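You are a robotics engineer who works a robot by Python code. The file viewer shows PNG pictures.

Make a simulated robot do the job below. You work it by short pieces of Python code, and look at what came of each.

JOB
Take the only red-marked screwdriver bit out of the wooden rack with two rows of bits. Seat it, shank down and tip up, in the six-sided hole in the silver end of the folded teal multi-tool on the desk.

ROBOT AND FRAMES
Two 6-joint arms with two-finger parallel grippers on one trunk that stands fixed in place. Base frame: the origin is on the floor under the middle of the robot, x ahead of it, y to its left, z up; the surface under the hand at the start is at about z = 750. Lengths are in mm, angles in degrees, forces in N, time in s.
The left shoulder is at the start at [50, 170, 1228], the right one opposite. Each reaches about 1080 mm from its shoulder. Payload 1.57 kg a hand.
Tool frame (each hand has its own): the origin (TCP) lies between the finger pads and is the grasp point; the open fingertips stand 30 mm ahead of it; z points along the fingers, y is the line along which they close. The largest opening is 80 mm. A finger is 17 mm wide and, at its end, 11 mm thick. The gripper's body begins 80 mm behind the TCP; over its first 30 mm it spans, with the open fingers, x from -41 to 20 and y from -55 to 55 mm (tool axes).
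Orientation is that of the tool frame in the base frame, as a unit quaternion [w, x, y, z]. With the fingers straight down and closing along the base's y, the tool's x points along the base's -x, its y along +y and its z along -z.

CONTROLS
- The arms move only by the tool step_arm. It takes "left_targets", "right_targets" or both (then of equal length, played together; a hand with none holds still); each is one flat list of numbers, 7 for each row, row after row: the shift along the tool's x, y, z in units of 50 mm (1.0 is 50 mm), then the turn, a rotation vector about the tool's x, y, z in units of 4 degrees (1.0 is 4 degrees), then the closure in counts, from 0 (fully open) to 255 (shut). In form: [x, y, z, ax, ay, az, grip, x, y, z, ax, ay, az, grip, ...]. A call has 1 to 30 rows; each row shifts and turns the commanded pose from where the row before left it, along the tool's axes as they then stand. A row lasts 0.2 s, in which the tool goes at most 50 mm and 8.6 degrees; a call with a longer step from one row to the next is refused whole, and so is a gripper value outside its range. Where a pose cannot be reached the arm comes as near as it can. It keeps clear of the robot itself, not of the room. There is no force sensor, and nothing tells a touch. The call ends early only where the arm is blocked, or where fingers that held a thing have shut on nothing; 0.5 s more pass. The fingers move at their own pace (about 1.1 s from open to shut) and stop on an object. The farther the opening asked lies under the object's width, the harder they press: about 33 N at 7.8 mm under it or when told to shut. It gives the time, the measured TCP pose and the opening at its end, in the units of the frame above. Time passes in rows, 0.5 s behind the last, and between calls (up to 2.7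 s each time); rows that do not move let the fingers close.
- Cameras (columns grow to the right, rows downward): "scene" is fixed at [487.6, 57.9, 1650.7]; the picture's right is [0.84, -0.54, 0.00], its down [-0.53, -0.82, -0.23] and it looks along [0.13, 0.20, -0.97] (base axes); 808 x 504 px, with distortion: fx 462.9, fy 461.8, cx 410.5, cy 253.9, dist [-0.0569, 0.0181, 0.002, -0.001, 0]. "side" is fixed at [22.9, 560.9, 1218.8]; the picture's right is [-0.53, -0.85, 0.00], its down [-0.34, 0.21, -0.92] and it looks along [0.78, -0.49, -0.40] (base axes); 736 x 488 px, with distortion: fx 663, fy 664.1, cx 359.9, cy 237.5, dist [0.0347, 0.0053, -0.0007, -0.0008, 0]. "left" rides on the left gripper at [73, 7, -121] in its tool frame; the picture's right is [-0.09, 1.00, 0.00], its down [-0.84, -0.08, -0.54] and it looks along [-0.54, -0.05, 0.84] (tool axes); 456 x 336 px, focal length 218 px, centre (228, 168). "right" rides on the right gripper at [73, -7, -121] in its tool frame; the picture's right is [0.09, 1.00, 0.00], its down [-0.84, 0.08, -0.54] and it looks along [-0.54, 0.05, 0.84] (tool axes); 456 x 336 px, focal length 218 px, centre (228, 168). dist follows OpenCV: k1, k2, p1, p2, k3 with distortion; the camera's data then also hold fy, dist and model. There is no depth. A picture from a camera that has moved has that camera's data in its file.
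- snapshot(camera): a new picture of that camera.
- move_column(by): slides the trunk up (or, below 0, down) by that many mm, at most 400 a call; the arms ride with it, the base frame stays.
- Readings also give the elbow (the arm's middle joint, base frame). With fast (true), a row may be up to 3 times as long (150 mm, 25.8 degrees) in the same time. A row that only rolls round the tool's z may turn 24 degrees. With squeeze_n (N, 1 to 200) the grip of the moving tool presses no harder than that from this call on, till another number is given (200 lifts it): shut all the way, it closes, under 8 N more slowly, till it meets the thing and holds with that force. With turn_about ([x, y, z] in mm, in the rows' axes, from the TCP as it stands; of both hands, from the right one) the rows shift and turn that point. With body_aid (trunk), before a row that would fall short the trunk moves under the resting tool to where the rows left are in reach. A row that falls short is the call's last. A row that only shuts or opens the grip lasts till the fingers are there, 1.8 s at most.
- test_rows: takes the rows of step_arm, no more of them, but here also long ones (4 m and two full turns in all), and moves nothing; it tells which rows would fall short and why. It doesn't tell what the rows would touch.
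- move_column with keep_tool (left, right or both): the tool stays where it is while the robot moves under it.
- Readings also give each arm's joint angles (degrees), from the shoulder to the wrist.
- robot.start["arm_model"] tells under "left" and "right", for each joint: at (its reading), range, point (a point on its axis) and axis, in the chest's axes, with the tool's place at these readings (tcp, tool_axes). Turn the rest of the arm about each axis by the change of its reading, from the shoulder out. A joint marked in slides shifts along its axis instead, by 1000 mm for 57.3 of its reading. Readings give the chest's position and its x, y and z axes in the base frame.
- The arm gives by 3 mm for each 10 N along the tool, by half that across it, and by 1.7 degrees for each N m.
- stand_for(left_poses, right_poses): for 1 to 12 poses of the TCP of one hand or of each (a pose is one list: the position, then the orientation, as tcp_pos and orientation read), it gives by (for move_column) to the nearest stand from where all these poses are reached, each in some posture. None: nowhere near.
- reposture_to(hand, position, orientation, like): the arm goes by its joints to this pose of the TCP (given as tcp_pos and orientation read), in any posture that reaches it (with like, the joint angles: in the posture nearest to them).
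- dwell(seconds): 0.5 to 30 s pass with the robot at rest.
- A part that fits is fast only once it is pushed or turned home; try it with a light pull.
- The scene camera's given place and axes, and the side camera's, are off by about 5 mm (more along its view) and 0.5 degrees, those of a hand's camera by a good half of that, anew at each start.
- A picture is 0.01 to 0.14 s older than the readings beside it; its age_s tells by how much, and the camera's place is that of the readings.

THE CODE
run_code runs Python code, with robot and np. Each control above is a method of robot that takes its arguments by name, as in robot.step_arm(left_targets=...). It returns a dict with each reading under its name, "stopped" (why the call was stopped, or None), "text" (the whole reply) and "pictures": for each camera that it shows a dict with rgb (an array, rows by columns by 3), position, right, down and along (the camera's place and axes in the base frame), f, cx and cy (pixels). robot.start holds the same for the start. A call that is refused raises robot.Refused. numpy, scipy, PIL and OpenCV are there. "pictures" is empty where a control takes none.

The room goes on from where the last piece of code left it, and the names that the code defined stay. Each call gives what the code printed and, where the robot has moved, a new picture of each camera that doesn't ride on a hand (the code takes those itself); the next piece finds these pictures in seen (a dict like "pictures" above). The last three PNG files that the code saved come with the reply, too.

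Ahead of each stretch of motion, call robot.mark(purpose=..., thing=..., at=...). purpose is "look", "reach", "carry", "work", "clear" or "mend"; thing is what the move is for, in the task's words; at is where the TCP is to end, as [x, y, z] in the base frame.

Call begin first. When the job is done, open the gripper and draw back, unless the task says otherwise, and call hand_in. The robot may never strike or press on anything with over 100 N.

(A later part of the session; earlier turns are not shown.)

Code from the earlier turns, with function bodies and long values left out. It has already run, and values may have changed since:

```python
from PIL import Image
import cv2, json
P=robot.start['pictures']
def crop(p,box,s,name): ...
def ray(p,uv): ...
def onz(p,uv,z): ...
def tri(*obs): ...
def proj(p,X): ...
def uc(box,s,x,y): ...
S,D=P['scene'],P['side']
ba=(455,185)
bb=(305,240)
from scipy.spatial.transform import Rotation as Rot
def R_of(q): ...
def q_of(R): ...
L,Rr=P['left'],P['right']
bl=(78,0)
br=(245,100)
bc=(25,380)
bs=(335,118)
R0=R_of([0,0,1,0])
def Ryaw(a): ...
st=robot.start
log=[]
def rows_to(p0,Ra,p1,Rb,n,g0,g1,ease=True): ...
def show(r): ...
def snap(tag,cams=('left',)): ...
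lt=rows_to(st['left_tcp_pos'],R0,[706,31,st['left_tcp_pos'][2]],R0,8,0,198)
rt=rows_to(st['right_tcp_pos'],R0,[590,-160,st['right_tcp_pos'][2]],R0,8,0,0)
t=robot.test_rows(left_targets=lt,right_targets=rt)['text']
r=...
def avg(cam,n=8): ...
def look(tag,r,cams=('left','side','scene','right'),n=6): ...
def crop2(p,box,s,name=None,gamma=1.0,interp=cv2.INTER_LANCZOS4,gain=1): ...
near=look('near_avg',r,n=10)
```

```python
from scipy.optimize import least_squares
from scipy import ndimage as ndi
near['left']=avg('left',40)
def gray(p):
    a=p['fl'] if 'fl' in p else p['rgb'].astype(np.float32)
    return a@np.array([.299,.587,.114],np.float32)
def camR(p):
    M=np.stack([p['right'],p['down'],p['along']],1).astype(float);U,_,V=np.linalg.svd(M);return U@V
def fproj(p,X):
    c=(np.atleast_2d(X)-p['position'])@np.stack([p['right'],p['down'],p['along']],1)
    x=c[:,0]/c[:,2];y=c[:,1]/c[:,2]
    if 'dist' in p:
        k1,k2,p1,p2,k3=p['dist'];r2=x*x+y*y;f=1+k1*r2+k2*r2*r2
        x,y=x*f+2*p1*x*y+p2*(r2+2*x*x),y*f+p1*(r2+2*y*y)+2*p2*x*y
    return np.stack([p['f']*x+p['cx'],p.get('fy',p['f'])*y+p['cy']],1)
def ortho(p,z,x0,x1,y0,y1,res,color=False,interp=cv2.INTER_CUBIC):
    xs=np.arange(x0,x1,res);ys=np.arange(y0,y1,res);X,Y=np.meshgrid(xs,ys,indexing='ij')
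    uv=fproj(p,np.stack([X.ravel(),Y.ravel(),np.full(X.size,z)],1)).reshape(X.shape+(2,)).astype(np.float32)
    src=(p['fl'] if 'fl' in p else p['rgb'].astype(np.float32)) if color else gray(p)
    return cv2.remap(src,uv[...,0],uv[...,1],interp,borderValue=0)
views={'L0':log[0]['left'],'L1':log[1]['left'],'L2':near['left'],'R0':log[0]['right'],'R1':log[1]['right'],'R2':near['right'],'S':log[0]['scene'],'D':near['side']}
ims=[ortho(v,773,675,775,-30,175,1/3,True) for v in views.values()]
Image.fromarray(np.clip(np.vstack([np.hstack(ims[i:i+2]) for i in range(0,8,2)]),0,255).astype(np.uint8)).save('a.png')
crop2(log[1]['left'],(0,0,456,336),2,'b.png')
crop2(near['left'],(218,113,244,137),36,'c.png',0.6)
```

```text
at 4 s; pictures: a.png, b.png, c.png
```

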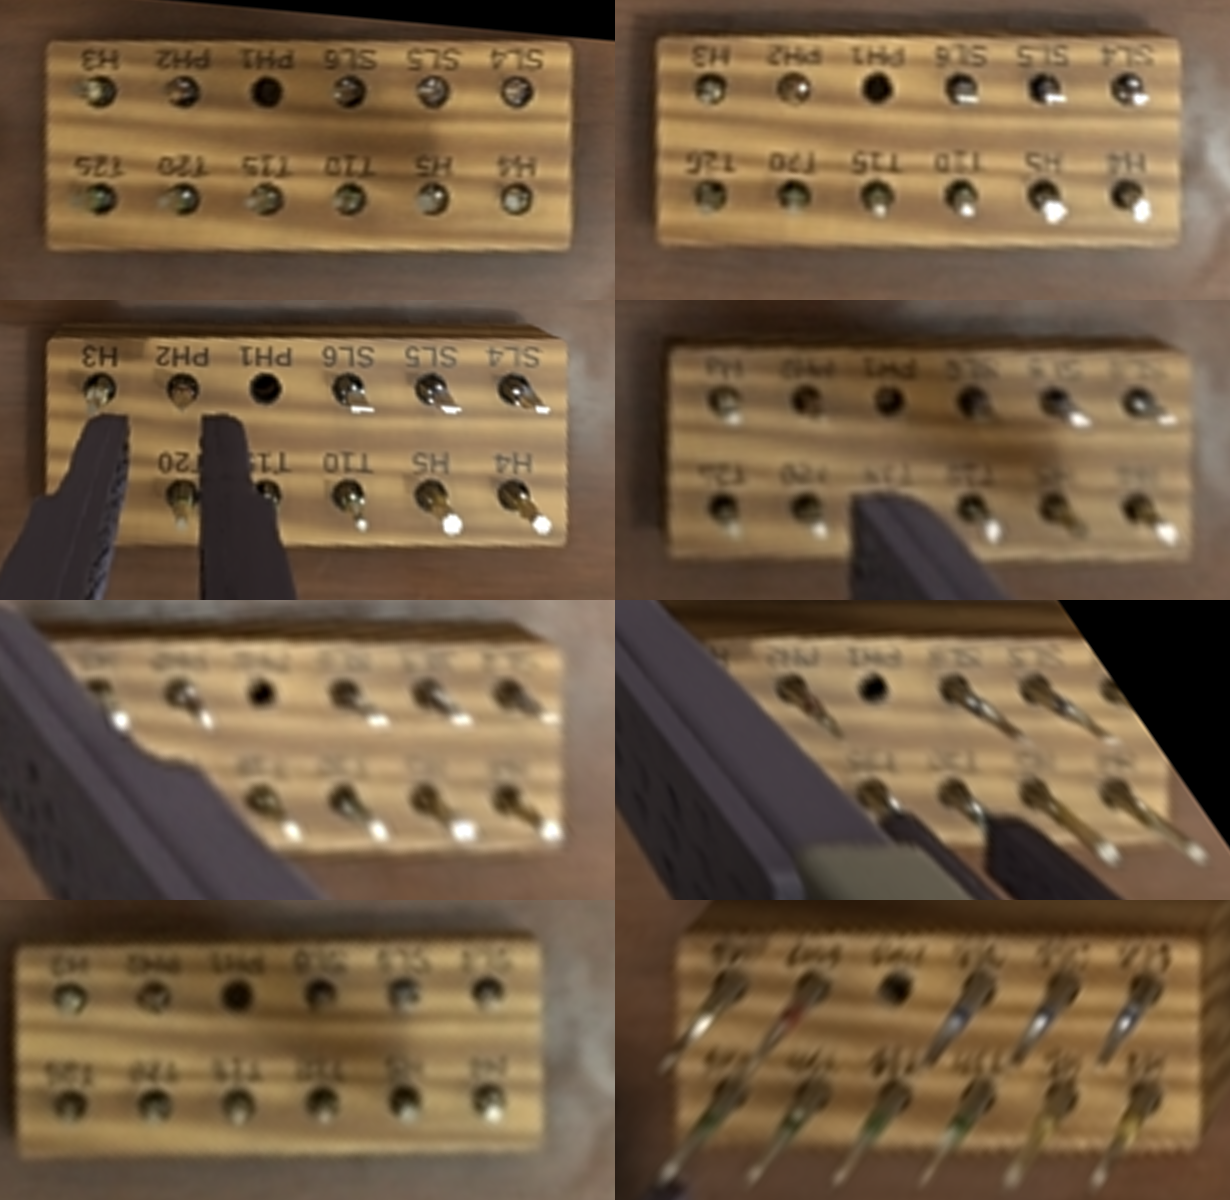

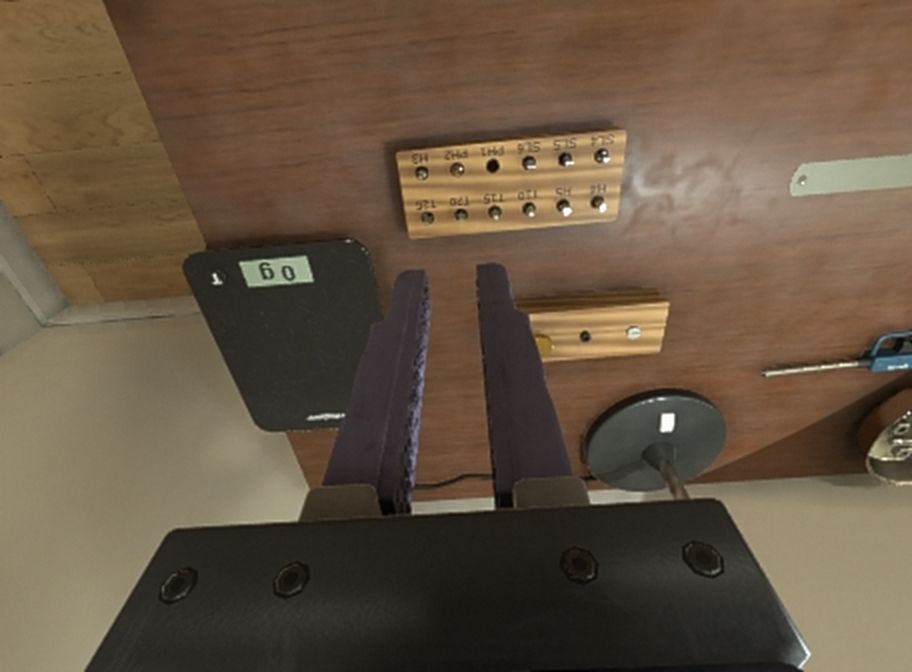

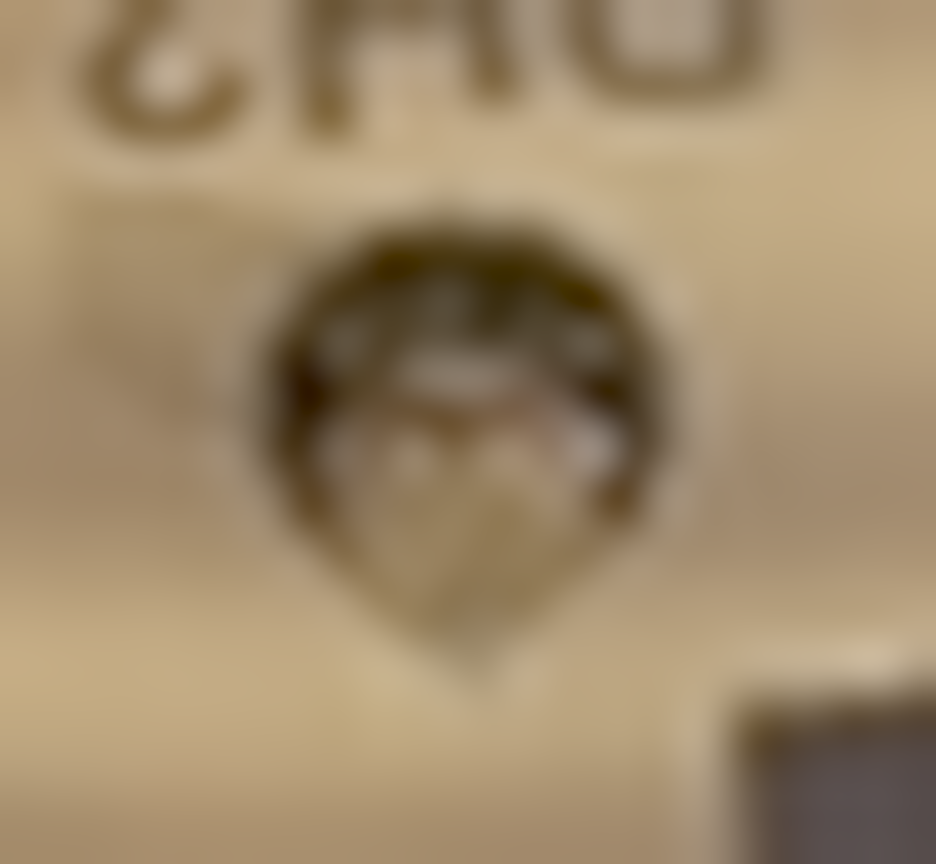

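```python
p=near['left']
def tone(a,g=0.7,gain=1): return (255*np.clip(gain*a/255,0,1)**g).astype(np.uint8)
a=ortho(p,777,692,722,-8,160,1/8,True,cv2.INTER_LANCZOS4);b=ortho(p,777,728,758,-8,160,1/8,True,cv2.INTER_LANCZOS4)
Image.fromarray(tone(np.vstack([a,b]))).save('a.png')
a=ortho(p,790,720,750,95,150,1/24,True,cv2.INTER_LANCZOS4)
Image.fromarray(tone(a,1.3)).save('b.png')
a=ortho(p,777,695,718,18,68,1/28,True,cv2.INTER_LANCZOS4)
Image.fromarray(tone(a,.7,1.3)).save('c.png')
print(gray(p)[117:133,223:239].round().astype(int))
```

```text
[[130 136 135 131 132 137 138 138 142 142 139 139 138 135 136 139]
 [110 120 124 131 135 138 130 118 132 133 141 142 136 132 134 137]
 [101  99  99 101  95  62  50  46  54  57  84 126 135 131 131 133]
 [ 98  96  93  68  40  17  16  21  16  16  26  58 106 130 129 129]
 [ 97  98  86  40  24  24  27  34  18  21  22  18  60 123 124 123]
 [ 90  92  54  23  40  30  38  43  34  35  34  45  36  87 116 117]
 [ 84  86  40   9  26  34  60  77  74  54  36  20  24  66 112 112]
 [ 82  77  41  11  32  43  44  44  55  57  63  42  22  60 107 105]
 [ 94  91  43  25  59  62  82  62  82  90  83  94  40  62 100  99]
 [ 94  97  69  32  55  73  83  80  86  93  94  62  37  89  98  96]
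 [ 99 102  92  50  57  80  81  85  79  81  87  64  60  97  97  98]
 [106 107 108  98  69  83  89  84  78  81  77  82 101 104 102 103]
 [119 118 120 120 108  87  86  75  76  77  92 110 114 113 115 116]
 [131 130 130 130 131 118  94  83  88 100 117 123 122 122 124 128]
 [136 135 134 134 137 143 132 113 109 132 130 129 128 129 132 132]
 [136 135 135 133 134 140 139 135 127 134 129 128 128 130 132  97]]
at 4 s; pictures: a.png, b.png, c.png
```

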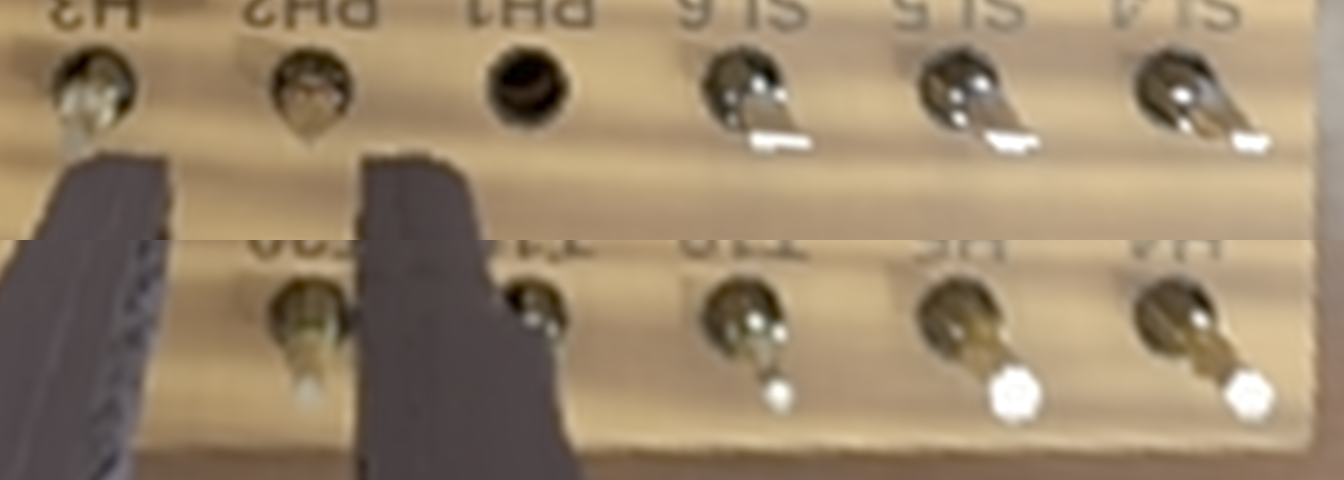

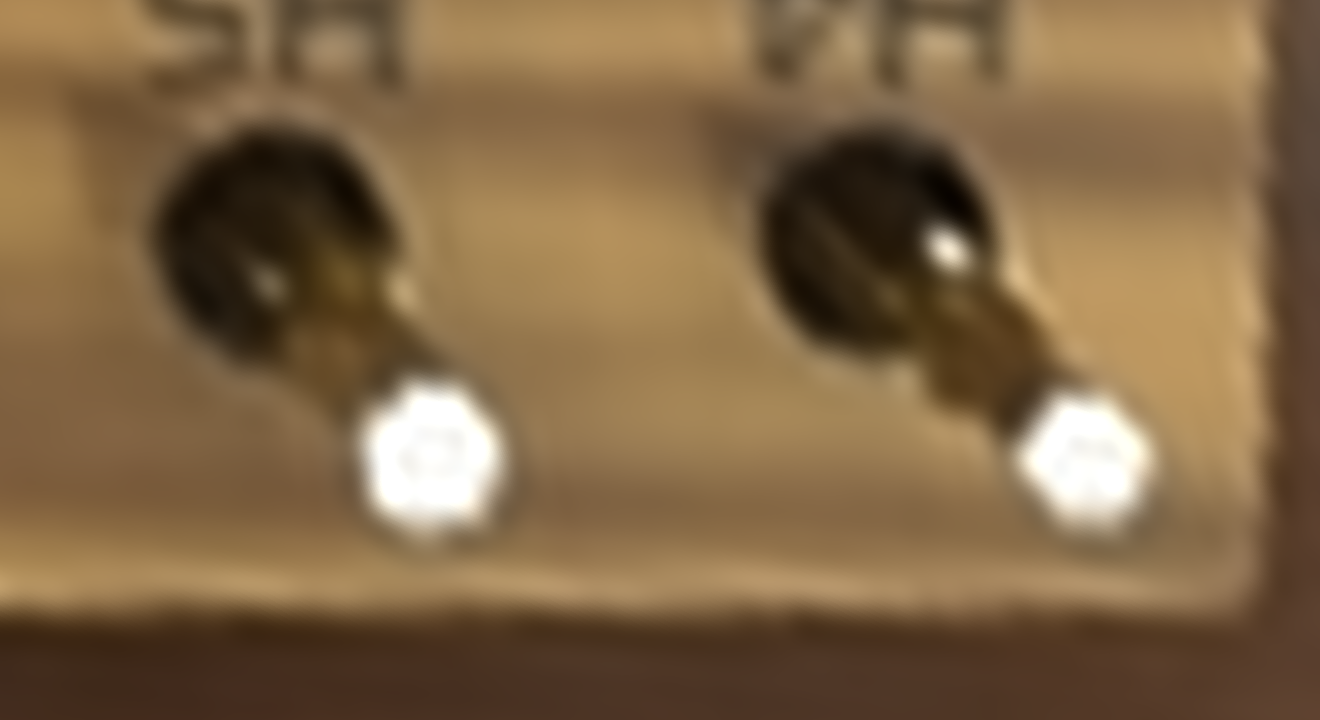

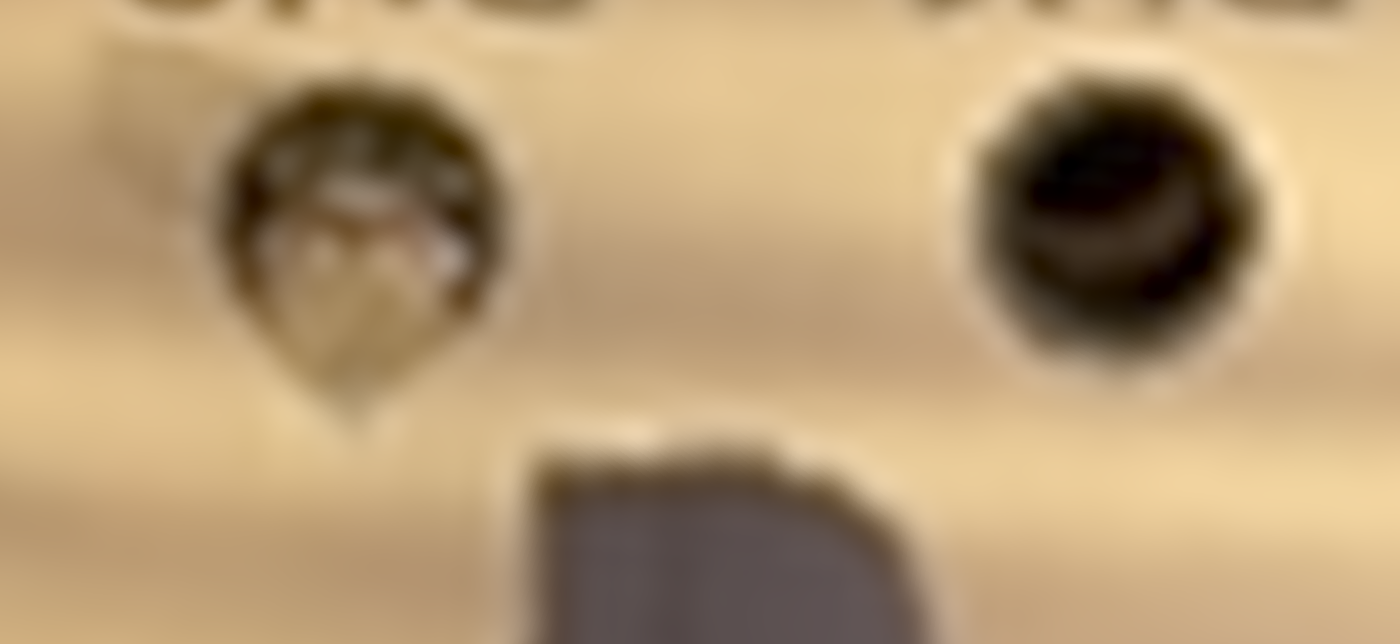

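```python
def hp(a,s1=1.0,s2=6):
    l=np.log(np.maximum(a,3)); return ndi.gaussian_filter(l,s1)-ndi.gaussian_filter(l,s2)
views['S']=near['scene']
ims=[np.clip(128+1800*hp(ortho(v,750,540,940,-220,380,1.0),.7,5),0,255).astype(np.uint8) for k,v in views.items() if k in('L1','L2','R0','R2','S','D')]
Image.fromarray(np.vstack([np.hstack(ims[i:i+2]) for i in range(0,6,2)])).save('a.png')
a=crop2(log[0]['left'],(145,120,305,170),9,None,.6);b=crop2(near['left'],(145,120,305,170),9,None,.6)
def tool_cam(hand='left'):
    d=log[0];r=d['r'];R=R_of(r[hand+'_orientation']).as_matrix();p=d[hand];M=R.T@camR(p)
    return dict(position=R.T@(p['position']-np.array(r[hand+'_tcp_pos'])),right=M[:,0],down=M[:,1],along=M[:,2],f=p['f'],cx=p['cx'],cy=p['cy'])
tc=tool_cam();print(tc)
R=R_of(near['r']['left_orientation']).as_matrix();print(R.T@(near['left']['position']-near['r']['left_tcp_pos']),(R.T@camR(near['left'])).round(4).tolist())
tc['position']=np.array([73,7,-121.])
for im,w in((a,80.1),(b,17.6)):
    for sx in(-8.5,8.5):
        for sy in(-1,1):
            for t in(0,11):
                u=fproj(tc,np.array([sx,sy*(w/2+t),30]))[0];cv2.circle(im,(int((u[0]-145+.5)*9),int((u[1]-120+.5)*9)),3,(0,255,0),-1)
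Image.fromarray(np.vstack([a,b])).save('b.png')
```

```text
{'position': array([  75.01,    5.21, -121.51]), 'right': array([-0.09,  1.  , -0.  ]), 'down': array([-0.84, -0.08, -0.54]), 'along': array([-0.54, -0.05,  0.84]), 'f': 217.9, 'cx': 228.0, 'cy': 168.0}
[  75.21    6.58 -122.46] [[-0.0896, -0.8369, -0.5399], [0.996, -0.0748, -0.0493], [0.0009, -0.5422, 0.8403]]
at 4 s; pictures: a.png, b.png
```

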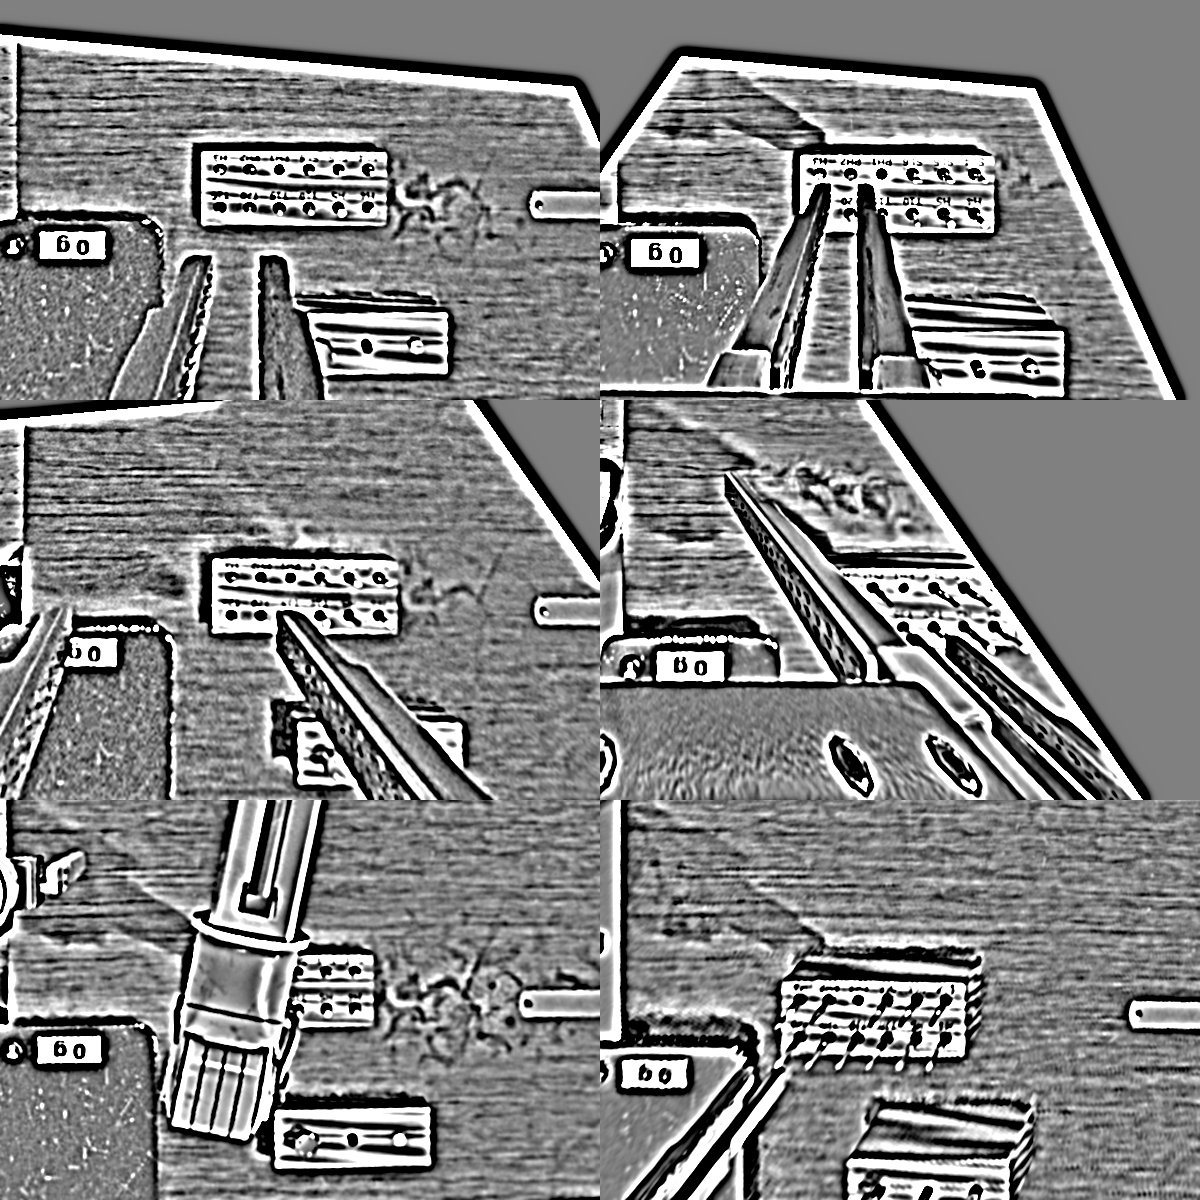

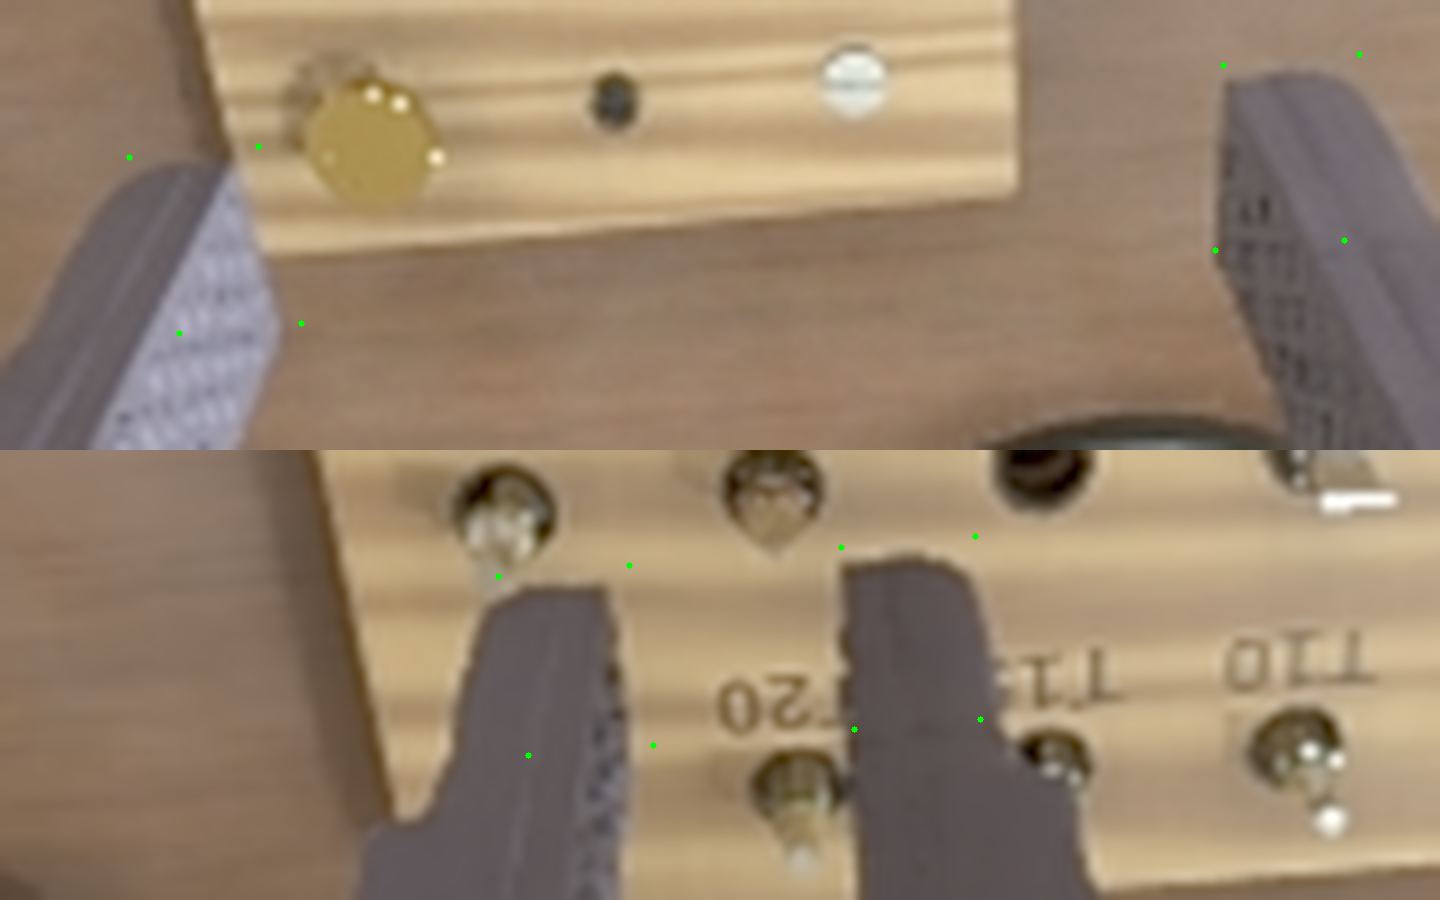

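```python
for k,v in views.items(): print(k,v['position'],np.degrees((Rot.from_matrix(camR(v))*Rot.from_matrix(camR(views[k[0]+'0'] if len(k)>1 else v)).inv()).as_rotvec()))
print(log[3]['r']['text'])
# self masks for the hand cameras
def poly_mask(polys,shape=(336,456)):
    m=np.ones(shape,np.uint8)
    for q in polys: cv2.fillPoly(m,[(np.array(q)/2).astype(np.int32)],0)
    m[:3]=0;m[-3:]=0;m[:,:3]=0;m[:,-3:]=0
    return m
mL_open=poly_mask([[(305,265),(360,265),(365,320),(290,510),(630,490),(548,310),(550,245),(605,245),(660,305),(770,455),(912,672),(0,672),(130,485),(260,325)]])
mL_nar=poly_mask([[(390,258),(515,252),(545,310),(590,470),(740,490),(850,672),(60,672),(160,520),(295,480),(360,320)]])
mR_open=poly_mask([[(912-x,y) for x,y in [(305,270),(360,270),(365,320),(290,510),(630,490),(545,310),(545,250),(605,250),(660,305),(770,455),(912,672),(0,672),(130,485),(255,325)]]])
V={}
def addview(name,p,cam,mask):
    V[name]=dict(p=p,cam=cam,mask=mask,c=dict(p))
def fmask(p,polys):
    return poly_mask([[(2*x,2*y) for x,y in q] for q in polys],p['rgb'].shape[:2])
addview('L2',near['left'],'L',mL_nar);addview('L0',log[0]['left'],'L',mL_open);addview('L1',log[1]['left'],'L',mL_nar)
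addview('R0',log[0]['right'],'R',mR_open);addview('R1',log[1]['right'],'R',mR_open)
m=mR_open.copy();m[248:]=0;addview('R2',near['right'],'R',m)
addview('D',near['side'],'D',fmask(near['side'],[[(385,0),(736,0),(736,330),(540,275),(540,180),(480,180),(445,265),(400,265)]]))
sc=dict(near['scene']);mm=fmask(sc,[[(0,380),(250,370),(480,285),(465,240),(520,240),(605,255),(605,330),(540,350),(260,470),(0,504)]])
sc['fl']=np.where(mm[...,None]>0,sc['fl'],log[0]['scene']['rgb'].astype(np.float32))
addview('S',sc,'S',fmask(sc,[[(0,380),(350,335),(400,420),(420,504),(0,504)],[(505,405),(620,430),(640,504),(480,504)],[(530,340),(600,320),(560,380)]]))
def apply_err(p,mount,noise):
    R=camR(p);pos=p['position']+R@mount[:3]+noise[:3]
    R=Rot.from_rotvec(np.radians(noise[3:])).as_matrix()@R@Rot.from_rotvec(np.radians(mount[3:])).as_matrix()
    q=dict(p);q.update(position=pos,right=R[:,0],down=R[:,1],along=R[:,2]);return q
def patch(v,X,half,res,z):
    xs=np.arange(-half,half+1)*res;A,B=np.meshgrid(xs+X[0],xs+X[1],indexing='ij')
    W=np.stack([A.ravel(),B.ravel(),np.full(A.size,z)],1)
    if ((W-v['c']['position'])@v['c']['along']).min()<30: return None
    uv=fproj(v['c'],W).reshape(A.shape+(2,)).astype(np.float32)
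    if cv2.remap(v['mask'],uv[...,0],uv[...,1],cv2.INTER_NEAREST,borderValue=0).min()==0: return None
    if 'g' not in v: v['g']=gray(v['p'])
    return cv2.remap(v['g'],uv[...,0],uv[...,1],cv2.INTER_CUBIC)
def gsd(v,X):
    u=fproj(v['c'],np.array([X,X+[1,0,0],X+[0,1,0]]));return 1/np.sqrt(abs(np.linalg.det(u[1:]-u[0])))
def match_point(X,half,srch,res,thr,s2,names=None,skip=None):
    X=np.array(X,float);ps={}
    for n,v in V.items():
        if names and n not in names: continue
        if skip and skip(v,X): continue
        a=patch(v,X,half+srch,res,X[2])
        if a is not None: ps[n]=hp(a,.9/res,s2/res).astype(np.float32)
    if len(ps)<2: return None
    ref=min(ps,key=lambda n:gsd(V[n],X));T=ps[ref][srch:-srch,srch:-srch];obs={}
    gx,gy=np.gradient(T);H=np.array([[np.sum(gx*gx),np.sum(gx*gy)],[np.sum(gx*gy),np.sum(gy*gy)]]);w,U=np.linalg.eigh(H);W=np.diag(np.sqrt(w/w.max())**1.5)@U.T
    for n,a in ps.items():
        if n==ref: obs[n]=(fproj(V[n]['c'],X)[0],W/(.12*gsd(V[n],X)));continue
        c=cv2.matchTemplate(a,T,cv2.TM_CCOEFF_NORMED);i,j=np.unravel_index(c.argmax(),c.shape)
        if c[i,j]<thr or min(i,j)<1 or max(i,j)>c.shape[0]-2: continue
        g=np.array([c[i+1,j]-c[i-1,j],c[i,j+1]-c[i,j-1]])/2;xy=(c[i+1,j+1]+c[i-1,j-1]-c[i+1,j-1]-c[i-1,j+1])/4
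        h=np.array([[c[i+1,j]+c[i-1,j]-2*c[i,j],xy],[xy,c[i,j+1]+c[i,j-1]-2*c[i,j]]]);d=np.clip(-np.linalg.solve(h,g),-1,1)
        obs[n]=(fproj(V[n]['c'],X+[(i+d[0]-srch)*res,(j+d[1]-srch)*res,0])[0],W/((.12+.5*(1-c[i,j]))*gsd(V[n],X)))
    return obs if len(obs)>1 else None
boxes=[(685,762,-18,162,778),(810,885,45,220,790),(765,990,-235,-62,770),(625,672,420,545,770),(985,1200,120,310,800)]
def skipdesk(v,X,h=19):
    o=v['c']['position']
    for x0,x1,y0,y1,z in boxes:
        for s in np.linspace(0,1,5):
            Y=X+(o-X)*s*(z-X[2])/(o[2]-X[2])
            if x0-h<Y[0]<x1+h and y0-h<Y[1]<y1+h: return True
    return False
Z={'desk':750.,'rack':774.,'lcd':765.}
def fray(p,uv):
    K=np.array([[p['f'],0,p['cx']],[0,p.get('fy',p['f']),p['cy']],[0,0,1]])
    n=cv2.undistortPoints(np.array(uv,float).reshape(-1,1,2),K,np.array(p.get('dist',np.zeros(5)),float))[:,0];return np.c_[n,np.ones(len(n))]
mount={c:np.zeros(6) for c in 'LRSD'}
def solve(pts,sn=(.5,.08),verbose=True):
    names=list(V);zs=list(Z);hn=[n for n in names if V[n]['cam'] in 'LR']
    pi=[];vi=[];ry=[];Ws=[];zi=[]
    for k,(pl,obs) in enumerate(pts):
        for n,(uv,W) in obs.items(): pi.append(k);vi.append(names.index(n));ry.append(fray(V[n]['p'],uv)[0]);Ws.append(W);zi.append(zs.index(pl))
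    pi,vi,ry,Ws,zi=map(np.array,(pi,vi,ry,Ws,zi));wt=np.ones(len(pi))
    def unpack(x):
        m={c:x[6*i:6*i+6] for i,c in enumerate('LRSD')};nz={n:x[24+6*i:30+6*i] for i,n in enumerate(hn)};return m,nz,x[24+6*len(hn):]
    def res(x,raw=False):
        m,nz,z=unpack(x);cs=[apply_err(V[n]['p'],m[V[n]['cam']],nz.get(n,np.zeros(6))) for n in names]
        O=np.array([c['position'] for c in cs])[vi];RR=np.array([np.stack([c['right'],c['down'],c['along']],1) for c in cs])[vi]
        d=np.einsum('nij,nj->ni',RR,ry);Y=(O+d*((z[zi]-O[:,2])/d[:,2])[:,None])[:,:2]
        W=Ws*wt[:,None,None];H=np.einsum('nki,nkj->nij',W,W);A=np.zeros((len(pts),2,2));b=np.zeros((len(pts),2))
        np.add.at(A,pi,H);np.add.at(b,pi,np.einsum('nij,nj->ni',H,Y));X=np.linalg.solve(A,b[...,None])[...,0]
        e=np.einsum('nij,nj->ni',Ws,Y-X[pi])
        if raw: return e,cs,X
        pr=[m[c]/([2.5]*3+[.3]*3) for c in 'LR']+[m[c]/([5,5,8]+[.5]*3) for c in 'SD']+[nz[n]/([sn[0]]*3+[sn[1]]*3) for n in hn]+[(z-np.array([Z[k] for k in zs]))/30]
        return np.concatenate([(e*wt[:,None]).ravel()]+pr)
    x=np.concatenate([mount[c] for c in 'LRSD']+[V[n].get('nz',np.zeros(6)) for n in hn]+[[Z[k] for k in zs]])
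    for it in range(5):
        s=least_squares(res,x,max_nfev=8,x_scale='jac');x=s.x;e,cs,X=res(x,True);en=np.linalg.norm(e,axis=1);wt=1/np.sqrt(1+(en/1.5)**2)
    m,nz,z=unpack(x);mount.update(m);Z.update(dict(zip(zs,map(float,z))))
    for n,c in zip(names,cs):
        V[n]['c']=c
        if n in nz: V[n]['nz']=nz[n]
        if verbose: k=vi==names.index(n);print(n,k.sum(),'med',np.median(en[k]).round(2) if k.any() else None,c['position'],nz.get(n))
    if verbose: print(mount,Z)
    return X
def manual(d,s=.6): return {n:(np.array(uv,float),np.eye(2)/s) for n,uv in d.items()}
# first guess: the empty hole, read from the rack views above
oo={'L0':(267,92),'L1':(877-615,88),'L2':(264,88),'R0':(888-615,102),'R1':(261,93),'R2':(873-615,89),'S':(237,98),'D':(894-615,90)}
pts=[('rack',manual({n:fproj(V[n]['p'],np.array([675+v/3,-30+u/3,773]))[0] for n,(u,v) in oo.items()}))]
pts.append(('desk',manual({n:fproj(V[n]['p'],np.array([540+v,-220+u,750.]))[0] for n,(u,v) in {'L1':(538,205),'R0':(544,211),'S':(528,205),'D':(539,213)}.items()},1)))
pts[-1][1]['L0']=(np.array([325,36.5]),np.eye(2))
pts.append(('lcd',manual({n:fproj(V[n]['p'],np.array([540+v,-220+u,750.]))[0] for n,(u,v) in {'L1':(83,247),'L2':(75,255),'R0':(95,255),'R2':(101,269),'S':(75,250),'D':(63,276)}.items()},1.5)))
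solve(pts);pts0=pts
```

```text
L0 [ 719.3  176.1 1128.8] [0. 0. 0.]
L1 [ 630.7   33.7 1129.1] [0.46 0.06 0.  ]
L2 [629.9  34.5 963.7] [ 0.36 -0.03 -0.03]
R0 [ 578.2  -72.6 1127.9] [0. 0. 0.]
R1 [ 517.4 -169.  1127.7] [-0.09  0.18  0.09]
R2 [ 517.1 -167.3  962.1] [-0.13  0.17  0.04]
S [ 487.6   57.9 1650.7] [0. 0. 0.]
D [  22.9  560.9 1218.8] [0. 0. 0.]
t: 4.2
left_tcp_pos: [705.1, 28.5, 841.2]
left_orientation: [0.0, 0.001, 1.0, 0.003]
left_width: 17.6
left_joint angles: [-12.2, 0.0, 6.9, 8.6, -0.2, -90.1, 12.3]
left_elbow: [606.2, 51.1, 1063.7]
right_tcp_pos: [590.3, -160.0, 842.4]
right_orientation: [0.0, 0.0, 1.0, -0.001]
right_width: 80.1
right_joint angles: [-1.0, 0.0, 4.0, 4.0, 0.0, -90.0, 1.1]
right_elbow: [489.2, -162.9, 1061.8]
trunk travel left (down, up): [-568.0, 402.0]
chest position: [0.1, 0.7, 1063.3]
chest axes: [[1.0, 0.0, -0.0007], [0.0, 1.0, 0.0002], [0.0007, -0.0002, 1.0]]
L2 2 med 0.32 [631.6   35.76 963.01] [-0.   -0.01 -0.07  0.    0.01  0.  ]
L0 2 med 0.45 [ 721.03  177.34 1128.19] [ 0.02 -0.02  0.01 -0.   -0.   -0.01]
L1 3 med 0.45 [ 632.45   35.04 1128.52] [ 0.05  0.08  0.04  0.01 -0.01  0.02]
R0 3 med 0.63 [ 576.47  -74.62 1128.92] [-0.25 -0.25 -0.19 -0.07  0.06  0.01]
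R1 1 med 1.18 [ 516.12 -170.53 1129.18] [ 0.19  0.24  0.26  0.07 -0.05  0.  ]
R2 2 med 0.35 [ 515.63 -169.12  963.3 ] [ 0.   -0.06 -0.02 -0.    0.   -0.01]
D 3 med 0.34 [  22.82  560.45 1216.33] None
S 3 med 0.69 [ 487.37   60.1  1649.84] None
{'L': array([ 1.41,  0.99,  1.38, -0.09,  0.17,  0.07]), 'R': array([-1.62, -0.71, -1.91,  0.09,  0.02, -0.03]), 'S': array([-1.39, -1.48,  1.23,  0.56, -0.3 ,  0.33]), 'D': array([ 0.43,  2.2 ,  1.15,  0.01,  0.  , -0.12])} {'desk': 751.34612935526, 'rack': 768.829725450738, 'lcd': 769.1059833189645}
at 4 s; pictures: none, as the robot has not moved
```

```python
def collect(srch=5,ymax=420):
    pts=[]
    for x in range(470,980,22):
        for y in range(-175,ymax,26):
            o=match_point([x,y,Z['desk']],16,srch,1.0,.55,4,skip=skipdesk)
            if o: pts.append(('desk',o))
    e=onz(V['L2']['c'],fproj(V['L2']['p'],np.array([675+88/3,-30+264/3,773]))[0],Z['rack'])
    for k in range(-2,4):
        for dx in (-11,25):
            nm=[n for n in V if V[n]['cam'] in 'LS'] if dx>0 else None
            o=match_point([e[0]+dx,e[1]+27.7*k,Z['rack']],12,srch,.5,.7,4,names=nm)
            if o: pts.append(('rack',o))
    o=match_point(e,16,srch,.5,.7,6)
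    if o: pts.append(('rack',o))
    l=onz(V['L2']['c'],fproj(V['L2']['p'],np.array([795,-145,750.]))[0],Z['lcd'])
    for dy in (0,-17):
        o=match_point(l+[0,dy,0],20,srch,.5,.7,6)
        if o: pts.append(('lcd',o))
    return pts
for it in range(3):
    pts=collect(6 if it==0 else 4);X=solve(pts,verbose=it==2)
print(len(pts),[(p[0],list(p[1])) for p in pts if p[0]!='desk'])
c=V['L2']['c']
print('red hole',onz(c,uc((218,113),36,463,412),Z['rack']))
print('tip',tri((c,uc((218,113),36,468,660)),(V['D']['c'],uc((385,235),16,518,580)),(V['R2']['c'],uc((355,205),12,292,352))))
print('band',tri((V['D']['c'],uc((385,235),16,515,685)),(V['R2']['c'],uc((355,205),12,245,285))))
```

```text
L2 50 med 0.21 [631.3   35.88 962.87] [ 0.39 -0.37 -0.01 -0.04  0.04  0.03]
L0 87 med 0.24 [ 720.08  177.92 1127.88] [-0.24  0.07 -0.09  0.01 -0.01 -0.04]
L1 131 med 0.26 [ 631.6    35.83 1128.35] [-0.11  0.37  0.06  0.03 -0.05  0.01]
R0 162 med 0.23 [ 575.76  -75.89 1128.86] [-0.2  -0.13 -0.36 -0.11  0.06  0.05]
R1 149 med 0.26 [ 515.43 -171.62 1129.14] [ 0.26  0.54  0.11  0.09 -0.05 -0.01]
R2 56 med 0.2 [ 514.71 -170.99  963.74] [-0.15 -0.53  0.3   0.02 -0.01 -0.02]
D 283 med 0.22 [  25.8   562.51 1214.91] None
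S 291 med 0.21 [ 490.98   60.97 1651.85] None
{'L': array([ 1.84,  0.26,  1.15, -0.21, -0.01,  0.04]), 'R': array([-2.94, -1.4 , -2.48, -0.11,  0.16, -0.1 ]), 'S': array([ 1.18, -4.56, -0.09,  0.45, -0.39,  0.8 ]), 'D': array([-2.9 ,  2.92,  3.03,  0.12,  0.23, -0.28])} {'desk': 751.9973168023232, 'rack': 769.9214712446291, 'lcd': 770.3104869875959}
362 [('rack', ['L2', 'L0', 'L1', 'R0', 'S']), ('rack', ['L0', 'L1', 'S']), ('rack', ['L2', 'L0', 'L1', 'R0', 'D', 'S']), ('rack', ['L0', 'L1', 'S']), ('rack', ['L2', 'L0', 'L1', 'R0', 'R1', 'R2', 'D', 'S']), ('rack', ['L0', 'L1', 'S']), ('rack', ['L2', 'L0', 'L1', 'R0', 'R1', 'R2', 'D', 'S']), ('rack', ['L2', 'L0', 'L1', 'S']), ('rack', ['L2', 'L1', 'R0', 'R1', 'R2', 'D', 'S']), ('rack', ['L2', 'L0', 'L1']), ('rack', ['L2', 'L1', 'R0', 'R1', 'D', 'S']), ('rack', ['L2', 'L0', 'L1', 'S']), ('rack', ['L0', 'L1', 'R0', 'R1', 'D', 'S']), ('lcd', ['L2', 'L0', 'L1', 'R0', 'R1', 'D', 'S']), ('lcd', ['L2', 'L0', 'L1', 'R1', 'D', 'S'])]
red hole [707.47  31.98 769.92]
tip (array([707.51,  31.52, 786.49]), [0.45, 1.44, 1.3])
band (array([707.53,  31.65, 776.86]), [0.56, 0.56])
at 4 s; pictures: none, as the robot has not moved
```

```python
cL,cD,cR=V['L2']['c'],V['D']['c'],V['R2']['c']
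print('+y front',tri((cL,uc((145,120),9,843,118)),(cR,uc((355,205),12,598,538))))
print('-y front',tri((cL,uc((145,120),9,605,137)),(cD,uc((385,235),16,715,322))))
# fingertip corners in the camera frame, from the two openings
def cr(uv): return np.array([(uv[0]-228)/217.9,(uv[1]-168)/217.9,1])
Mtc=camR(tc)@Rot.from_rotvec(np.radians(mount['L'][3:])).as_matrix()
fo=[((232,163),80.1,-1,1),((280,328),80.1,-1,-1),((1227,82),80.1,1,1),((1217,255),80.1,1,-1),((605,137),17.6,-1,1),((843,118),17.6,1,1)]
def rf(x):
    q=dict(tc,position=x[:3],right=Mtc[:,0],down=Mtc[:,1],along=Mtc[:,2])
    return np.concatenate([fproj(q,np.array([sx*x[4],sy*(w/2+x[3]),30]))[0]-uc((145,120),9,*uv) for uv,w,sy,sx in fo])
s=least_squares(rf,[73,7,-121,0,8.5]);print(s.x,s.fun);camT=s.x[:3]
def tool_from_cam(c):
    Rt=camR(c)@Mtc.T;return c['position']-Rt@camT,Rt
for n in('L0','L1','L2'):
    t,Rt=tool_from_cam(V[n]['c']);print(n,t,t+30*Rt[:,2],np.degrees((Rot.from_matrix(Rt)*R0.inv()).as_rotvec()))
def draw_f(im,c,box,s,t,Rt,w,col=(0,255,0)):
    for sy in(-1,1):
        Q=np.array([[8.5,sy*w/2,20],[8.5,sy*w/2,30],[-8.5,sy*w/2,30],[-8.5,sy*(w/2+11),30],[8.5,sy*(w/2+11),30],[8.5,sy*w/2,30]])
        u=(fproj(c,t+Q@Rt.T)-box[:2]+.5)*s;cv2.polylines(im,[u.astype(np.int32)],False,col,1)
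for c,box,s,nm in((cD,(385,235,450,300),16,'a.png'),(cR,(355,205,456,270),12,'b.png')):
    im=crop2(c,box,s,None,.6);draw_f(im,c,box,s,t,Rt,17.6);Image.fromarray(im).save(nm)
```

```text
+y front (array([697.51,  38.02, 813.8 ]), [0.07, 0.07])
-y front (array([697.31,  18.77, 814.51]), [0.43, 0.43])
[  74.2     8.05 -119.94    1.08    7.9 ] [ 0.32  0.34 -0.37  0.16 -0.17  0.11  0.1  -0.06  0.06 -0.22  0.05 -0.33]
L0 [ 794.26  169.44 1007.97] [794.26 169.39 977.97] [-0.11 -0.01 -0.16]
L1 [ 705.76   28.44 1008.35] [705.75  28.64 978.35] [ 0.38  0.01 -0.1 ]
L2 [705.46  28.12 842.89] [705.45  28.22 812.89] [ 0.2   0.01 -0.11]
at 4 s; pictures: a.png, b.png
```

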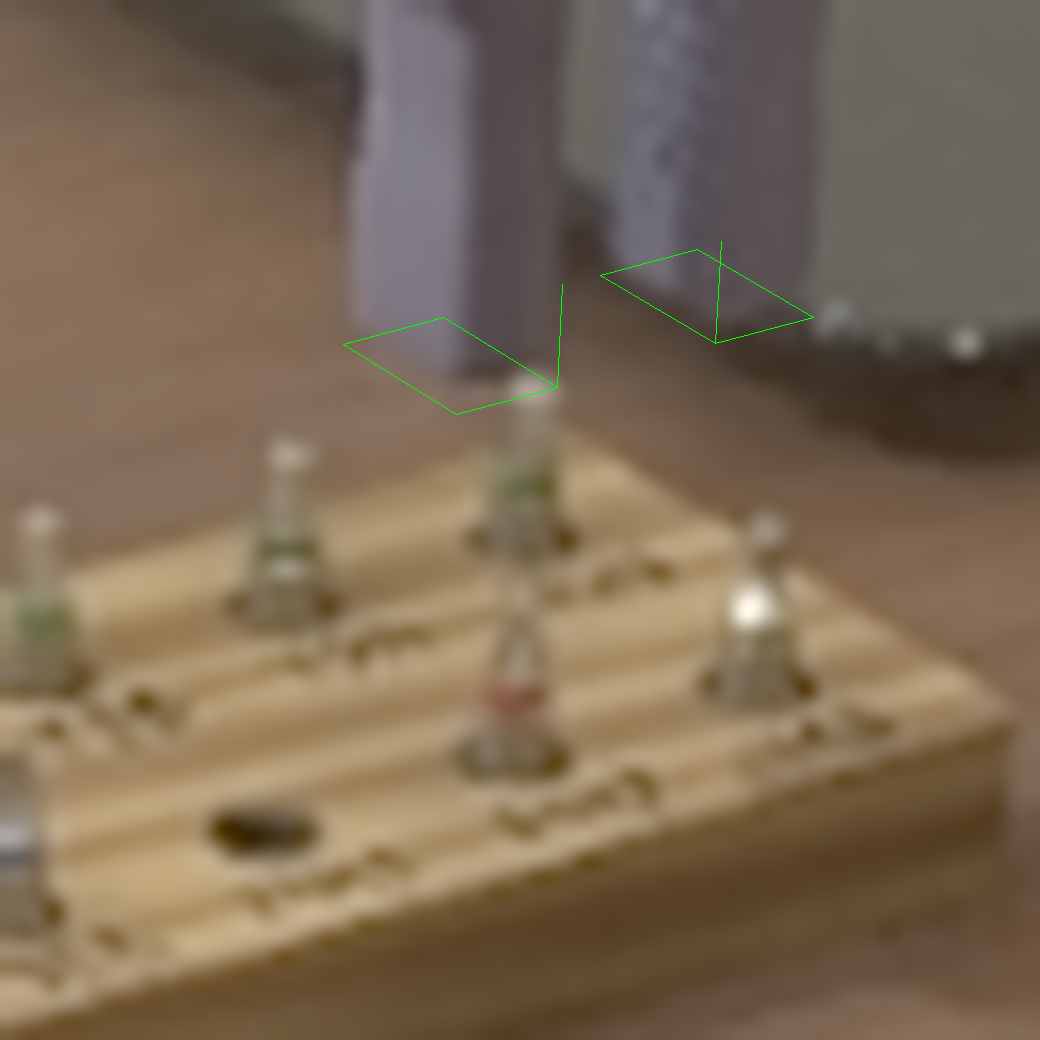

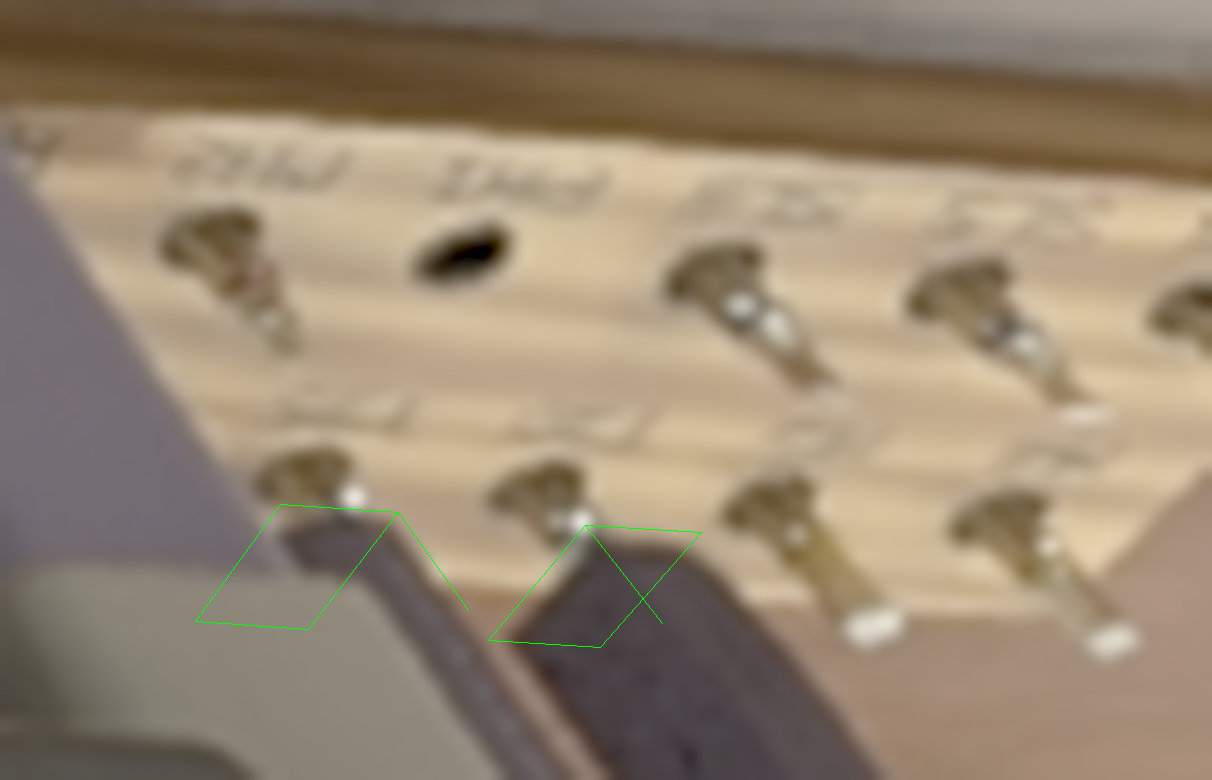

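```python
cur={'yaw':0.0,'g':198}
def rows_seq(steps,yaw0,g):
    out=[];y=yaw0
    for dx,dy,dyaw in steps:
        out+=list(Ryaw(y).inv().apply([dx,dy,0])/50*[1,1,0])+[0,0,-dyaw/4,g];y+=dyaw
    return [float(v) for v in out],y
an=[5,8,15,17,17,15,8,5];sh=[.25,.25,0,0,0,0,.25,.25]
lt,y=rows_seq([(2.0*s,3.5*s,-a) for a,s in zip(an,sh)],0,198)
t=robot.test_rows(left_targets=lt)['text'];print(t)
if 'short' not in t:
    robot.mark(purpose='reach',thing='red-marked screwdriver bit',at=[707.5,32,799.5])
    r=robot.step_arm(left_targets=lt);show(r);cur['yaw']=y
    d3=look('turned',r,n=10);d3['left']=avg('left',30)
    addview('L3',d3['left'],'L',mL_nar);V['L3']['c']=apply_err(d3['left'],mount['L'],np.zeros(6))
    for it in range(2):
        pts=collect(6 if it==0 else 4);X=solve(pts,verbose=it==1)
    for n in('L2','L3'):
        t,Rt=tool_from_cam(V[n]['c']);print(n,t,t+30*Rt[:,2],(Rot.from_matrix(Rt)*R0.inv()).as_euler('zyx',degrees=True))
    print('red hole',onz(V['L2']['c'],uc((218,113),36,463,412),Z['rack']))
    crop2(d3['left'],(0,0,456,336),2,'a.png');crop2(d3['left'],(214,110,240,134),36,'b.png',0.6)
```

```text
every row is in reach
t 6.3
stopped None
left_tcp_pos [706.7, 32.8, 842.5]
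left_orientation [-0.001, 0.708, 0.706, -0.002]
left_width 17.6
left_joint angles [-11.8, 0.0, 7.0, 8.6, 0.1, -90.2, -78.4]
right_tcp_pos [589.8, -160.4, 843.0]
chest position [0.4, 1.1, 1061.8]
L2 51 med 0.23 [630.16  36.06 962.9 ] [ 0.36 -0.4  -0.08 -0.03  0.04  0.02]
L0 89 med 0.24 [ 718.95  178.1  1127.94] [-0.24  0.05 -0.12  0.02  0.   -0.05]
L1 134 med 0.28 [ 630.5    36.03 1128.42] [-0.09  0.37  0.04  0.04 -0.05 -0.01]
R0 163 med 0.23 [ 574.59  -75.75 1128.84] [-0.23 -0.2  -0.39 -0.1   0.05  0.05]
R1 148 med 0.28 [ 514.26 -171.36 1129.2 ] [ 0.23  0.59  0.16  0.09 -0.06 -0.02]
R2 56 med 0.21 [ 513.59 -170.76  963.73] [-0.14 -0.51  0.28  0.02 -0.01 -0.02]
D 284 med 0.21 [  24.52  562.64 1214.85] None
S 288 med 0.21 [ 489.76   61.26 1651.9 ] None
L3 69 med 0.16 [715.32 105.64 963.59] [ 0.06  0.05  0.13 -0.01  0.04  0.04]
{'L': array([ 1.94, -0.64,  0.46, -0.21, -0.  , -0.  ]), 'R': array([-2.63, -2.33, -3.09, -0.12,  0.16, -0.12]), 'S': array([-0.  , -4.17, -0.23,  0.44, -0.39,  0.79]), 'D': array([-2.34,  3.44,  2.  ,  0.12,  0.22, -0.29])} {'desk': 751.9628400882042, 'rack': 769.8767288019131, 'lcd': 770.3191048498719}
L2 [704.31  28.31 842.91] [704.3   28.41 812.91] [-0.09  0.02  0.2 ]
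L3 [706.25  31.27 843.84] [706.09  31.21 813.84] [-90.31   0.3   -0.11]
red hole [706.34  32.16 769.88]
at 6 s; pictures: scene, side, a.png, b.png
```

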